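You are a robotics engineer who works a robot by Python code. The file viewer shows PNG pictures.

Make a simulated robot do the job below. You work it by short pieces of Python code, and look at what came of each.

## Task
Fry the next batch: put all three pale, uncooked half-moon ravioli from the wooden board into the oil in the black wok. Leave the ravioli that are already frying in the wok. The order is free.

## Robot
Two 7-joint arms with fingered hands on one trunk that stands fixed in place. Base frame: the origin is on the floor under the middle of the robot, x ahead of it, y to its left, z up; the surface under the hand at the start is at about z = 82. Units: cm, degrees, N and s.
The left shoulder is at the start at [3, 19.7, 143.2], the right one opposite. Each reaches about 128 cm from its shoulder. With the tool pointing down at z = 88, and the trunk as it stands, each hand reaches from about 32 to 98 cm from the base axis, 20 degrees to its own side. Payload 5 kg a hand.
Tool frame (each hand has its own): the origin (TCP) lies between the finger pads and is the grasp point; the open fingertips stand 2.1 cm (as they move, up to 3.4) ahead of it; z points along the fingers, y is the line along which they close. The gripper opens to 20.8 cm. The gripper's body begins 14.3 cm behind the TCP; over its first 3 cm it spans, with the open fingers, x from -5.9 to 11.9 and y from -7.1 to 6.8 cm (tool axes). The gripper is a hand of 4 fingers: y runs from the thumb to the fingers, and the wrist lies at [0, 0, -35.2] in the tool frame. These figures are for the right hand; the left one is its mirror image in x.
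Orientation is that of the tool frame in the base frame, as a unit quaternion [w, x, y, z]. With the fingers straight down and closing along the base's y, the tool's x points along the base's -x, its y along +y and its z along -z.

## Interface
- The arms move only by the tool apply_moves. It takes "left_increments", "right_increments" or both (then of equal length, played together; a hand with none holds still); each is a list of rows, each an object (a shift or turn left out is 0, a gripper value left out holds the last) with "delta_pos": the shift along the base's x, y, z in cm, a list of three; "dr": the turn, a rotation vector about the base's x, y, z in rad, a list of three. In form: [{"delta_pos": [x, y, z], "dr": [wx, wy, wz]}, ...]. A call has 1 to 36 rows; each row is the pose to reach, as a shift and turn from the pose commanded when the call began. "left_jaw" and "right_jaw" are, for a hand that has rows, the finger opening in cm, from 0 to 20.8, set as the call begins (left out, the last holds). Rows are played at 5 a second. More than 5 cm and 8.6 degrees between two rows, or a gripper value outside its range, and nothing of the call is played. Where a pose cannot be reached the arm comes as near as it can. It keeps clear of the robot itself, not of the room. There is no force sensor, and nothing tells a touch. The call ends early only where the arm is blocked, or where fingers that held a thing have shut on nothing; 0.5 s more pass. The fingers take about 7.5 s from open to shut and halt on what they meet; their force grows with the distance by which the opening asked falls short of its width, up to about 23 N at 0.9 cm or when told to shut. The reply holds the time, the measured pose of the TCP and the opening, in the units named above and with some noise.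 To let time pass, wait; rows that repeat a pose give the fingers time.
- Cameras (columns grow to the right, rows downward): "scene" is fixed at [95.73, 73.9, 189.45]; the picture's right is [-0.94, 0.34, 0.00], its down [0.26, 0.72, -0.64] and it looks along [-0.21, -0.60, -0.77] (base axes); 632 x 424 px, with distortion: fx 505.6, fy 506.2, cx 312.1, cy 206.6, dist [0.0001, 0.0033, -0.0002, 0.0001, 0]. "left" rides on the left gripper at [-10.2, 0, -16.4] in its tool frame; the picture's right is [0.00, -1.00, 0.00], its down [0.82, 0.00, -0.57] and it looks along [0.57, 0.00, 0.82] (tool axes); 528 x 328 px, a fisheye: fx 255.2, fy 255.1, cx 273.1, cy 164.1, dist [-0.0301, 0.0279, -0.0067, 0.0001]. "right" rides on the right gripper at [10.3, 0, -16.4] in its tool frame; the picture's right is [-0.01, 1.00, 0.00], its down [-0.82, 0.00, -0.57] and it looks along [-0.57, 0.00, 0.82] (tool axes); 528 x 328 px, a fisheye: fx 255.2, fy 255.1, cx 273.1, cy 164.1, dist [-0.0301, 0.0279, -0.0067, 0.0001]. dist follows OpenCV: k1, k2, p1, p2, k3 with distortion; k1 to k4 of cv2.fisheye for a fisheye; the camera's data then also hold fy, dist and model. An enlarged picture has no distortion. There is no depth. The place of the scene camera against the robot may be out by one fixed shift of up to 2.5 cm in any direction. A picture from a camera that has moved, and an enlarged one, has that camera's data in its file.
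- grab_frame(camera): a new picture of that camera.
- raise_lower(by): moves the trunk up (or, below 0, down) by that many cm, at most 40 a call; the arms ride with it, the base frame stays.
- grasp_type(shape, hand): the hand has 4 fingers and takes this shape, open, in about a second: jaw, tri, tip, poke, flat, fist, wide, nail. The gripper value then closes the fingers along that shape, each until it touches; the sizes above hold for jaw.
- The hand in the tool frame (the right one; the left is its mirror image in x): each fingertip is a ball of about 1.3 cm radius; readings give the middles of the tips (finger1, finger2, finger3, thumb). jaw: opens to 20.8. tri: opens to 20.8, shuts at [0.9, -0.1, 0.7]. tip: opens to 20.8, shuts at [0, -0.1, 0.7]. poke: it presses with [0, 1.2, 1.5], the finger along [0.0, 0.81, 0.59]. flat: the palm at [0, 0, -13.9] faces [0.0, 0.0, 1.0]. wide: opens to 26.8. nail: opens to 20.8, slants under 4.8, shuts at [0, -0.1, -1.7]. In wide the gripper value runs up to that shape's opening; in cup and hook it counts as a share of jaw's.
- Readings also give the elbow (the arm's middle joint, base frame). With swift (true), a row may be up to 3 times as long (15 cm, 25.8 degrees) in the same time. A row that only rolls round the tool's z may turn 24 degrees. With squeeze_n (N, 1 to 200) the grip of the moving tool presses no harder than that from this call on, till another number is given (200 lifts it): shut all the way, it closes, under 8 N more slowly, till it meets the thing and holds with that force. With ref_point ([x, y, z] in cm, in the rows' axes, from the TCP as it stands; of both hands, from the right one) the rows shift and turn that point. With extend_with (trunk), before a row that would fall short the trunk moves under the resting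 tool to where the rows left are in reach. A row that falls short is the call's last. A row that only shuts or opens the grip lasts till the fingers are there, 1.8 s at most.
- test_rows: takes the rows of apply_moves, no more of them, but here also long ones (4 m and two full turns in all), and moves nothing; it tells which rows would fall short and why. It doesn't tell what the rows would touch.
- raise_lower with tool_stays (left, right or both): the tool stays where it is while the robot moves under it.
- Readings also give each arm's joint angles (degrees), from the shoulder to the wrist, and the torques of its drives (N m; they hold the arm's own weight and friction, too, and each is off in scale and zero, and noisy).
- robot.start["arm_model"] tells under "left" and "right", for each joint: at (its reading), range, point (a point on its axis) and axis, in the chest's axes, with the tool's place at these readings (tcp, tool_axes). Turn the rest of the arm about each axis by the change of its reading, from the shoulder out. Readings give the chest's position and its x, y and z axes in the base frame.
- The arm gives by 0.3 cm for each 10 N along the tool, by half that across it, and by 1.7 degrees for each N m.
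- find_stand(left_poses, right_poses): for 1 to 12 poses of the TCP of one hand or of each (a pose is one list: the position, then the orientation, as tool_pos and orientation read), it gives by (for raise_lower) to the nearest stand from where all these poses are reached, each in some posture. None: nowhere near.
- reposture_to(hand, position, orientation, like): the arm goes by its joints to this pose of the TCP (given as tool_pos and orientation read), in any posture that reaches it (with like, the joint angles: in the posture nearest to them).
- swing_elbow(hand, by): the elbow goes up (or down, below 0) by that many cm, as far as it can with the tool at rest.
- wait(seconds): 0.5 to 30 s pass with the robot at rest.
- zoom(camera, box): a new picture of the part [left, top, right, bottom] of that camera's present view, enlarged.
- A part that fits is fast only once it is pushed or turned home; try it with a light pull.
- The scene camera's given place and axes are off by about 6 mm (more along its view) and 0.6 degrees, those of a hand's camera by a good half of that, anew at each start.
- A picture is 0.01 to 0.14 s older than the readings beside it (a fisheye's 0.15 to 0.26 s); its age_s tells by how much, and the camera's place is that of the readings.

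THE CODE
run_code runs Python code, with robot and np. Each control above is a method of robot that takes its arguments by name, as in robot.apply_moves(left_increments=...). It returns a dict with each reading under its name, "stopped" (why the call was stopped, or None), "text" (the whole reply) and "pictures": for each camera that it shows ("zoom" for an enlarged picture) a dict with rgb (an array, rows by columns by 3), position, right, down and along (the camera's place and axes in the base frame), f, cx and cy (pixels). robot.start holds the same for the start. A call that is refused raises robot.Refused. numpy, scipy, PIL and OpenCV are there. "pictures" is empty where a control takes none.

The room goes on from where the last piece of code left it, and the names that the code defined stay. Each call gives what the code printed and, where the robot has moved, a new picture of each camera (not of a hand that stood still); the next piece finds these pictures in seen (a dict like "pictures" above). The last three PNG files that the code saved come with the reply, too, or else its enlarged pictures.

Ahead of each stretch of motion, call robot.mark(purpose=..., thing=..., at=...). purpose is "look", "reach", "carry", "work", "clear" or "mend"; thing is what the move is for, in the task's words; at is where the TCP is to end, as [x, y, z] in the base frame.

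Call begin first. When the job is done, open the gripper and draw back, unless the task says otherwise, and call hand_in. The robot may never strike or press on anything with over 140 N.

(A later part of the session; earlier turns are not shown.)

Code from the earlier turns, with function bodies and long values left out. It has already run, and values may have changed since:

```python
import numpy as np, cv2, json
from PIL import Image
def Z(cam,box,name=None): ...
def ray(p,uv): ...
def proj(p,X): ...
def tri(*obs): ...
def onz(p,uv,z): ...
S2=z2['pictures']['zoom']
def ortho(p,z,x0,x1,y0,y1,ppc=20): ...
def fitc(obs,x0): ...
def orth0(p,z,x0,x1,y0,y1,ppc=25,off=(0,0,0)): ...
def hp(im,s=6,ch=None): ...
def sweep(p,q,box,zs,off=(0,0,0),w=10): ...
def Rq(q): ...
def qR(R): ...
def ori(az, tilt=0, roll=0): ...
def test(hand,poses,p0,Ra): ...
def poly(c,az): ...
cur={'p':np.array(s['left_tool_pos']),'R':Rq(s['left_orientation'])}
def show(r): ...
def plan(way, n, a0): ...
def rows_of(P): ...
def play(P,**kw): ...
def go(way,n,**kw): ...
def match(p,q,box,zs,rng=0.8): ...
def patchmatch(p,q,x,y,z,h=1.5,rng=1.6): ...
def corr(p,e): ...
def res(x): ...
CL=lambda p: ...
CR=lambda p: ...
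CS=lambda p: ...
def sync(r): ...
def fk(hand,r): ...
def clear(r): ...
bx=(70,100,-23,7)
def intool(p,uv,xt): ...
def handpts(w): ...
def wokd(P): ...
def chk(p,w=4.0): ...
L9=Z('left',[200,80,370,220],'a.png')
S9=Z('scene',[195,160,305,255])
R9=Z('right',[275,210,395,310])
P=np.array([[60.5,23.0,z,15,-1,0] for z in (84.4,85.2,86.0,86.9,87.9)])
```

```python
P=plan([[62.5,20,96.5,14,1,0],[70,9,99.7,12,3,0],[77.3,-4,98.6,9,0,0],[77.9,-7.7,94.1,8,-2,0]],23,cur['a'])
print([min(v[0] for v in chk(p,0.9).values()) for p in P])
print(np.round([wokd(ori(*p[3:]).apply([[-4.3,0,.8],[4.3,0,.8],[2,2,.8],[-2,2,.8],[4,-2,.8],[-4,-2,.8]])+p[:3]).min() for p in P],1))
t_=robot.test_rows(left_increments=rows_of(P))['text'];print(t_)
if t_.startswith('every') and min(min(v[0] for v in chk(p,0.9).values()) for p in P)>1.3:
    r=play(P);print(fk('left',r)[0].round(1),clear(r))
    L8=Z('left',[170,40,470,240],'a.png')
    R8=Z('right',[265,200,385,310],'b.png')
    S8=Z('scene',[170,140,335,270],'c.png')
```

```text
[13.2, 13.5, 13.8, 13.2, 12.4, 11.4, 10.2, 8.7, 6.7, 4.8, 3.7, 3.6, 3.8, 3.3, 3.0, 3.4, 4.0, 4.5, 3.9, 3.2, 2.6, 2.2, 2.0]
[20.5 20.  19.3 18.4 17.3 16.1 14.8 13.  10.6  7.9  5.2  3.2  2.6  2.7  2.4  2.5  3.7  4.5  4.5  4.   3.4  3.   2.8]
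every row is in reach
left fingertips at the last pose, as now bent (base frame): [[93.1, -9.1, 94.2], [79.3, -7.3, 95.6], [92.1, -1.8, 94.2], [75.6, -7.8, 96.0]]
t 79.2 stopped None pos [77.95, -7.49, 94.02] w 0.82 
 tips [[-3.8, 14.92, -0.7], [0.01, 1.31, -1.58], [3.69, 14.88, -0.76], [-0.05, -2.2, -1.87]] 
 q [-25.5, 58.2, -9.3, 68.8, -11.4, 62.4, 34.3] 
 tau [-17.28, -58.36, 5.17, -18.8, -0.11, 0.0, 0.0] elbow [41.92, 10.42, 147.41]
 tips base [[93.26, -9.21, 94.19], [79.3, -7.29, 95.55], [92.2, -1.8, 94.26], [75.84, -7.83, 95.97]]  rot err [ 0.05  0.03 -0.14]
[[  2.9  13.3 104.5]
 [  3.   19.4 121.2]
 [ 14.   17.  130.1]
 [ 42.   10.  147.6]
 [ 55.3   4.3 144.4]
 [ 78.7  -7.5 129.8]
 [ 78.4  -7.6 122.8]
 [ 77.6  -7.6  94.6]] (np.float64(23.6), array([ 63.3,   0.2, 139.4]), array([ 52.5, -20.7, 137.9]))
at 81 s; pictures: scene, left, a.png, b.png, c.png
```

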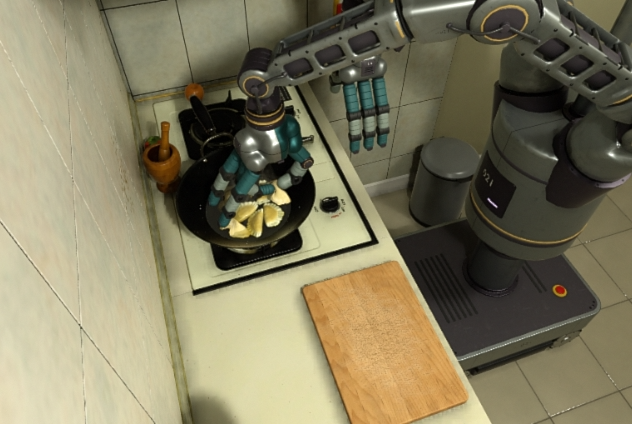

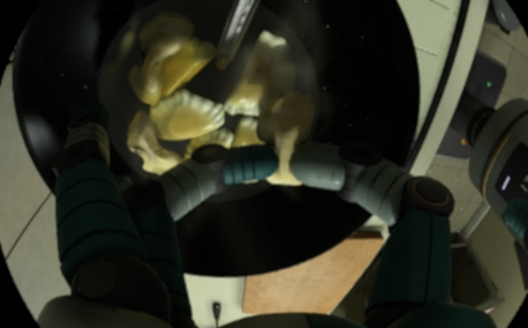

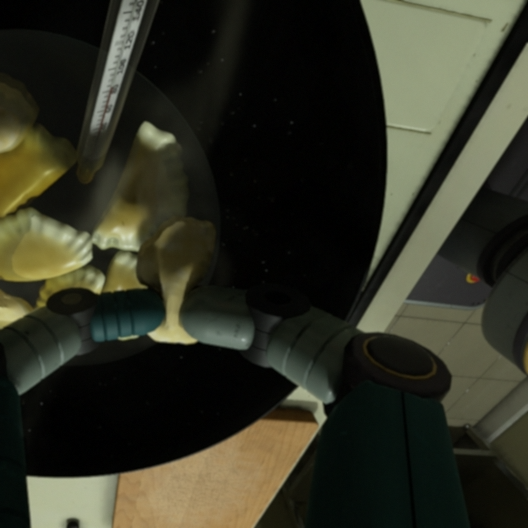

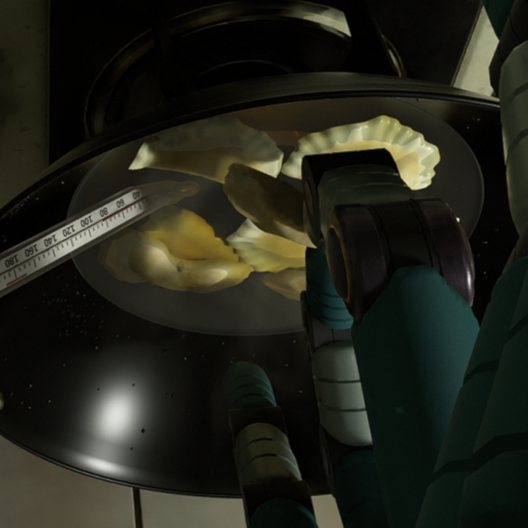

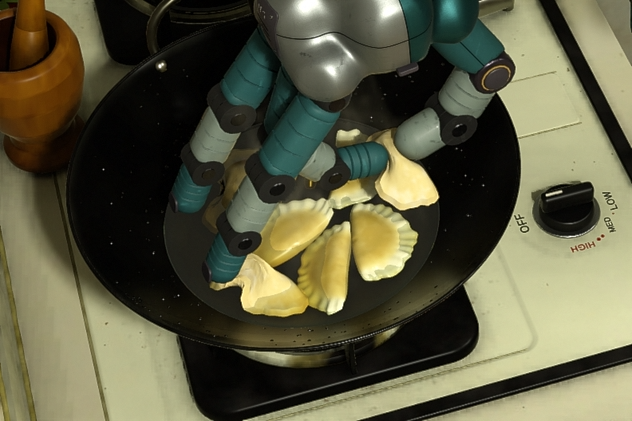

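```python
robot.mark(purpose='clear',thing='third raviolo, let go into the oil',at=[77.9,-7.7,94.1])
P=np.array([np.r_[cur['p'],cur['a']]])
r=play(P,left_jaw=3.5,squeeze_n=200)
L8=Z('left',[170,40,400,240],'a.png')
S8=Z('scene',[170,140,335,270],'c.png')
```

```text
t 82.4 stopped None pos [77.95, -7.5, 94.01] w 3.34 
 tips [[-3.75, 16.41, -1.86], [0.0, 2.99, -1.46], [3.68, 16.48, -2.12], [-0.01, -3.39, -1.71]] 
 q [-25.5, 58.2, -9.3, 68.9, -11.4, 62.4, 34.4] 
 tau [-17.03, -58.02, 4.93, -18.26, -0.07, 0.07, -0.04] elbow [41.92, 10.42, 147.41]
 tips base [[94.77, -8.97, 95.28], [80.96, -7.09, 95.36], [93.84, -1.6, 95.56], [74.66, -7.97, 95.84]]  rot err [ 0.22  0.05 -0.14]
at 84 s; pictures: scene, left, a.png, c.png
```

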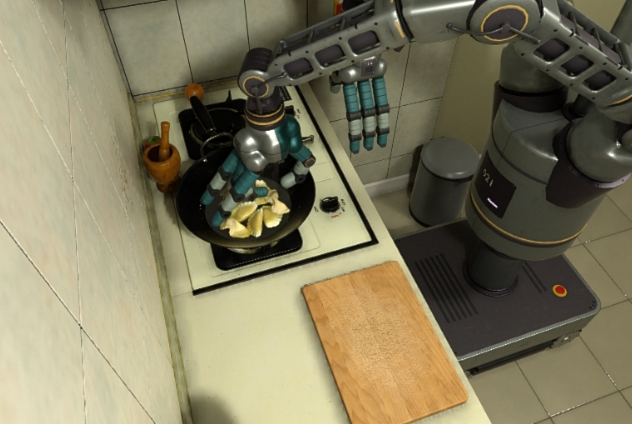

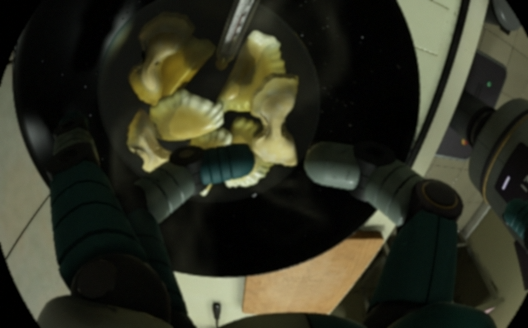

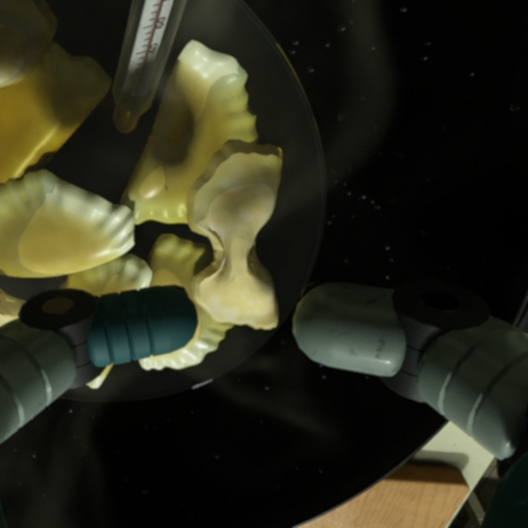

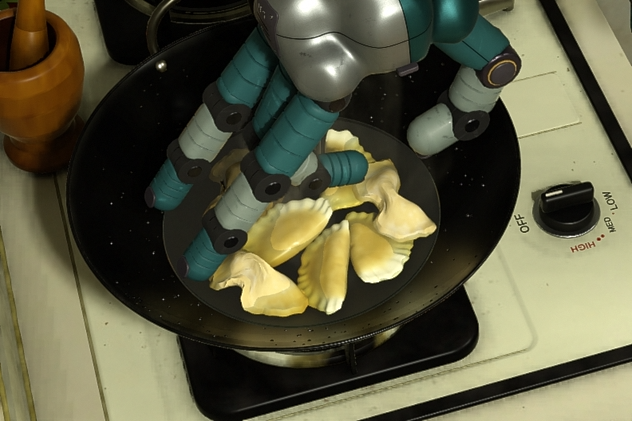

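```python
robot.mark(purpose='clear',thing='hand away from the wok',at=[64,32,107])
P=plan([[77.5,-5,98.5,9,0,0],[75,1,100.3,10,2,0]],8,cur['a'])
print([min(v[0] for v in chk(p,3.4).values()) for p in P])
r=play(P)
if not r['stopped']:
    r=go([[69,16,101.5,14,1,0],[64,32,107,20,0,0]],17,left_jaw=14)
S9=Z('scene',[195,160,305,255],'a.png');R9=Z('right',[275,210,395,310],'b.png')
S10=Z('scene',[160,100,340,280])
Image.fromarray(np.hstack([S2['rgb'],S10['rgb']])).save('c.png')
```

```text
[1.5, 2.3, 3.5, 4.2, 4.6, 4.3, 4.1, 4.0]
t 86.4 stopped None pos [74.87, 1.35, 100.22] w 3.35 
 tips [[-3.75, 16.41, -1.86], [0.0, 2.99, -1.46], [3.63, 16.36, -2.01], [-0.01, -3.39, -1.71]] 
 q [-25.4, 44.3, -12.1, 84.6, -13.8, 56.0, 34.3] 
 tau [-15.73, -50.28, 5.08, -18.1, -0.24, -0.32, 0.07] elbow [36.14, 16.49, 155.46]
 tips base [[91.6, 0.52, 102.7], [77.76, 1.87, 101.79], [90.26, 7.78, 102.8], [71.47, 0.75, 101.81]]  rot err [-0.33 -0.14  0.06]
t 90.8 stopped None pos [63.92, 32.18, 106.95] w 13.36 
 tips [[-3.75, 16.41, -1.86], [-0.03, 8.13, 0.79], [3.63, 16.36, -2.01], [0.03, -8.55, 0.56]] 
 q [-11.3, 21.0, -19.4, 100.9, -15.6, 57.4, 21.7] 
 tau [-12.52, -36.67, 5.6, -17.94, -0.27, -0.26, 0.04] elbow [23.96, 32.2, 162.54]
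 tips base [[80.62, 34.33, 108.79], [71.56, 34.96, 106.15], [78.02, 41.23, 108.95], [55.88, 29.26, 106.4]]  rot err [0.07 0.09 0.2 ]
at 92 s; pictures: scene, left, a.png, b.png, c.png
```

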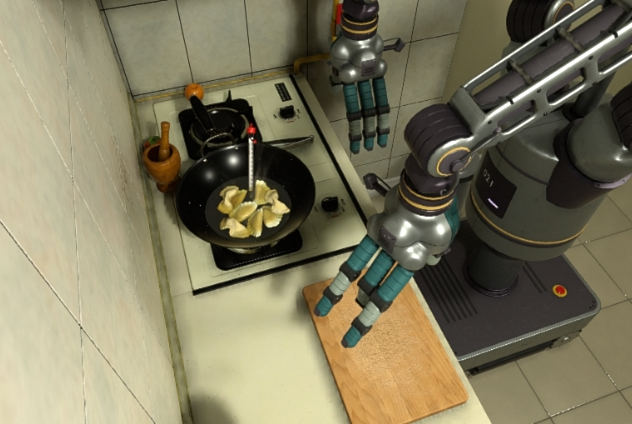

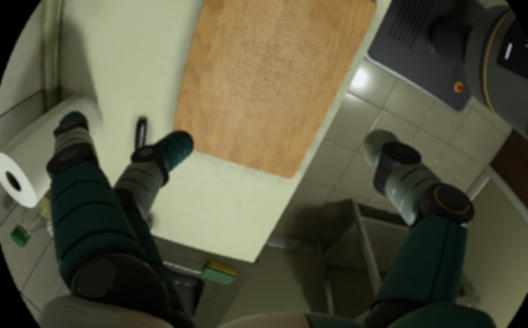

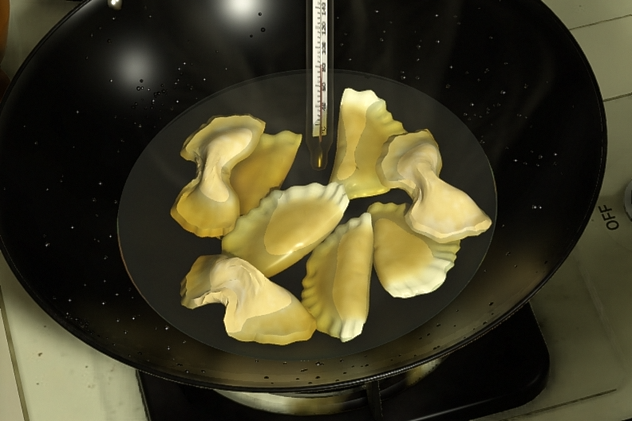

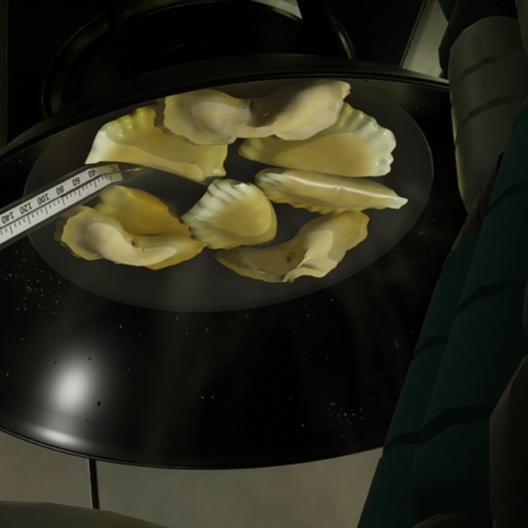

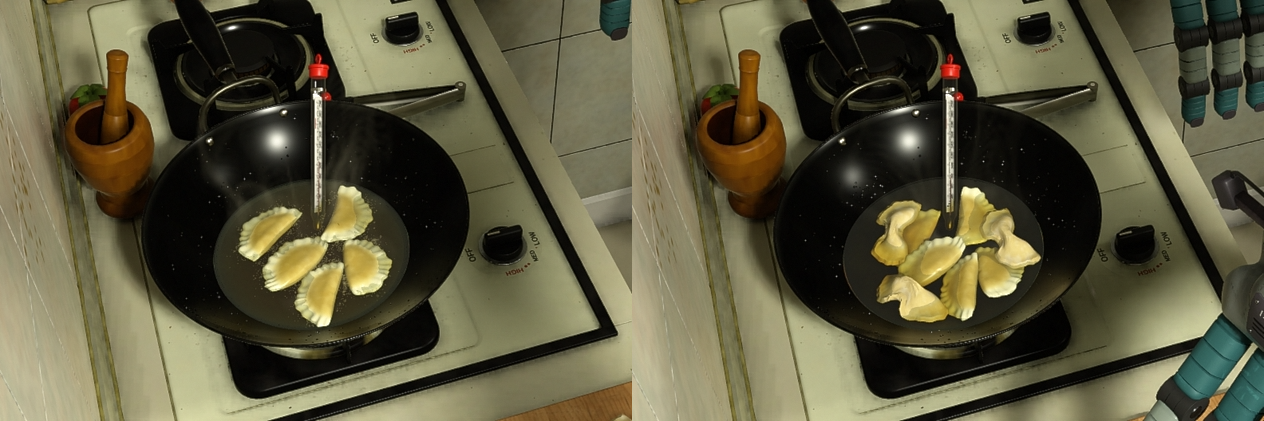

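```python
S11=Z('scene',[250,180,302,220],'a.png');R11=Z('right',[305,215,365,250],'b.png')
print('oil',fitc([(CS(S9),[(118,218),(497,205),(310,69),(310,360)]),(CR(R9),[(23,190),(433,165),(200,312),(340,280),(70,275)])],[84,-7,91,11]))
for k,a,b in (('end+y',(491,224),(348,84)),('end-y',(428,130),(166,97)),('in+y',(412,228),(292,139)),('in-y',(380,178),(205,144)),('waist',(425,178),(250,112))):
    print(k,tri((CS(S9),a),(CR(R9),b)))
```

```text
oil (array([84.72, -7.77, 90.1 , 10.68]), array([ 0.17, -0.07,  0.15, -0.06,  0.07,  0.03,  0.06,  0.03, -0.37]))
end+y (array([75.33, -3.31, 90.17]), [0.02, 0.02])
end-y (array([ 76.67, -11.64,  89.74]), [0.0, 0.0])
in+y (array([79.66, -4.92, 89.78]), [0.13, 0.13])
in-y (array([80.33, -9.19, 89.58]), [0.08, 0.08])
waist (array([77.77, -7.65, 90.01]), [0.27, 0.27])
at 95 s; pictures: a.png, b.png
```

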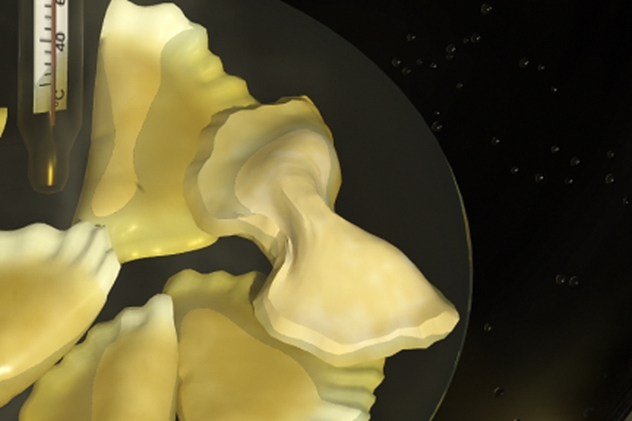

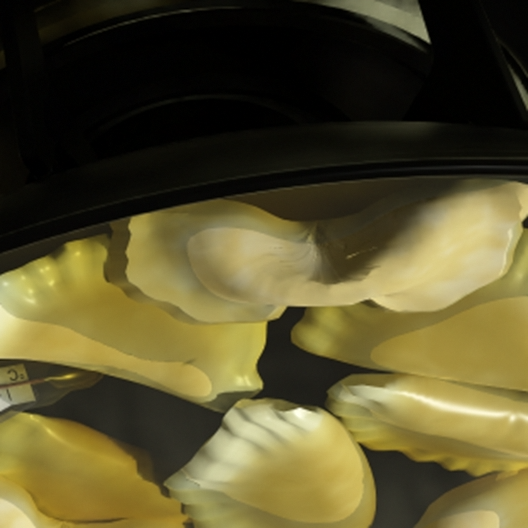

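Request:
hand_in()

```text
Handed in.
```

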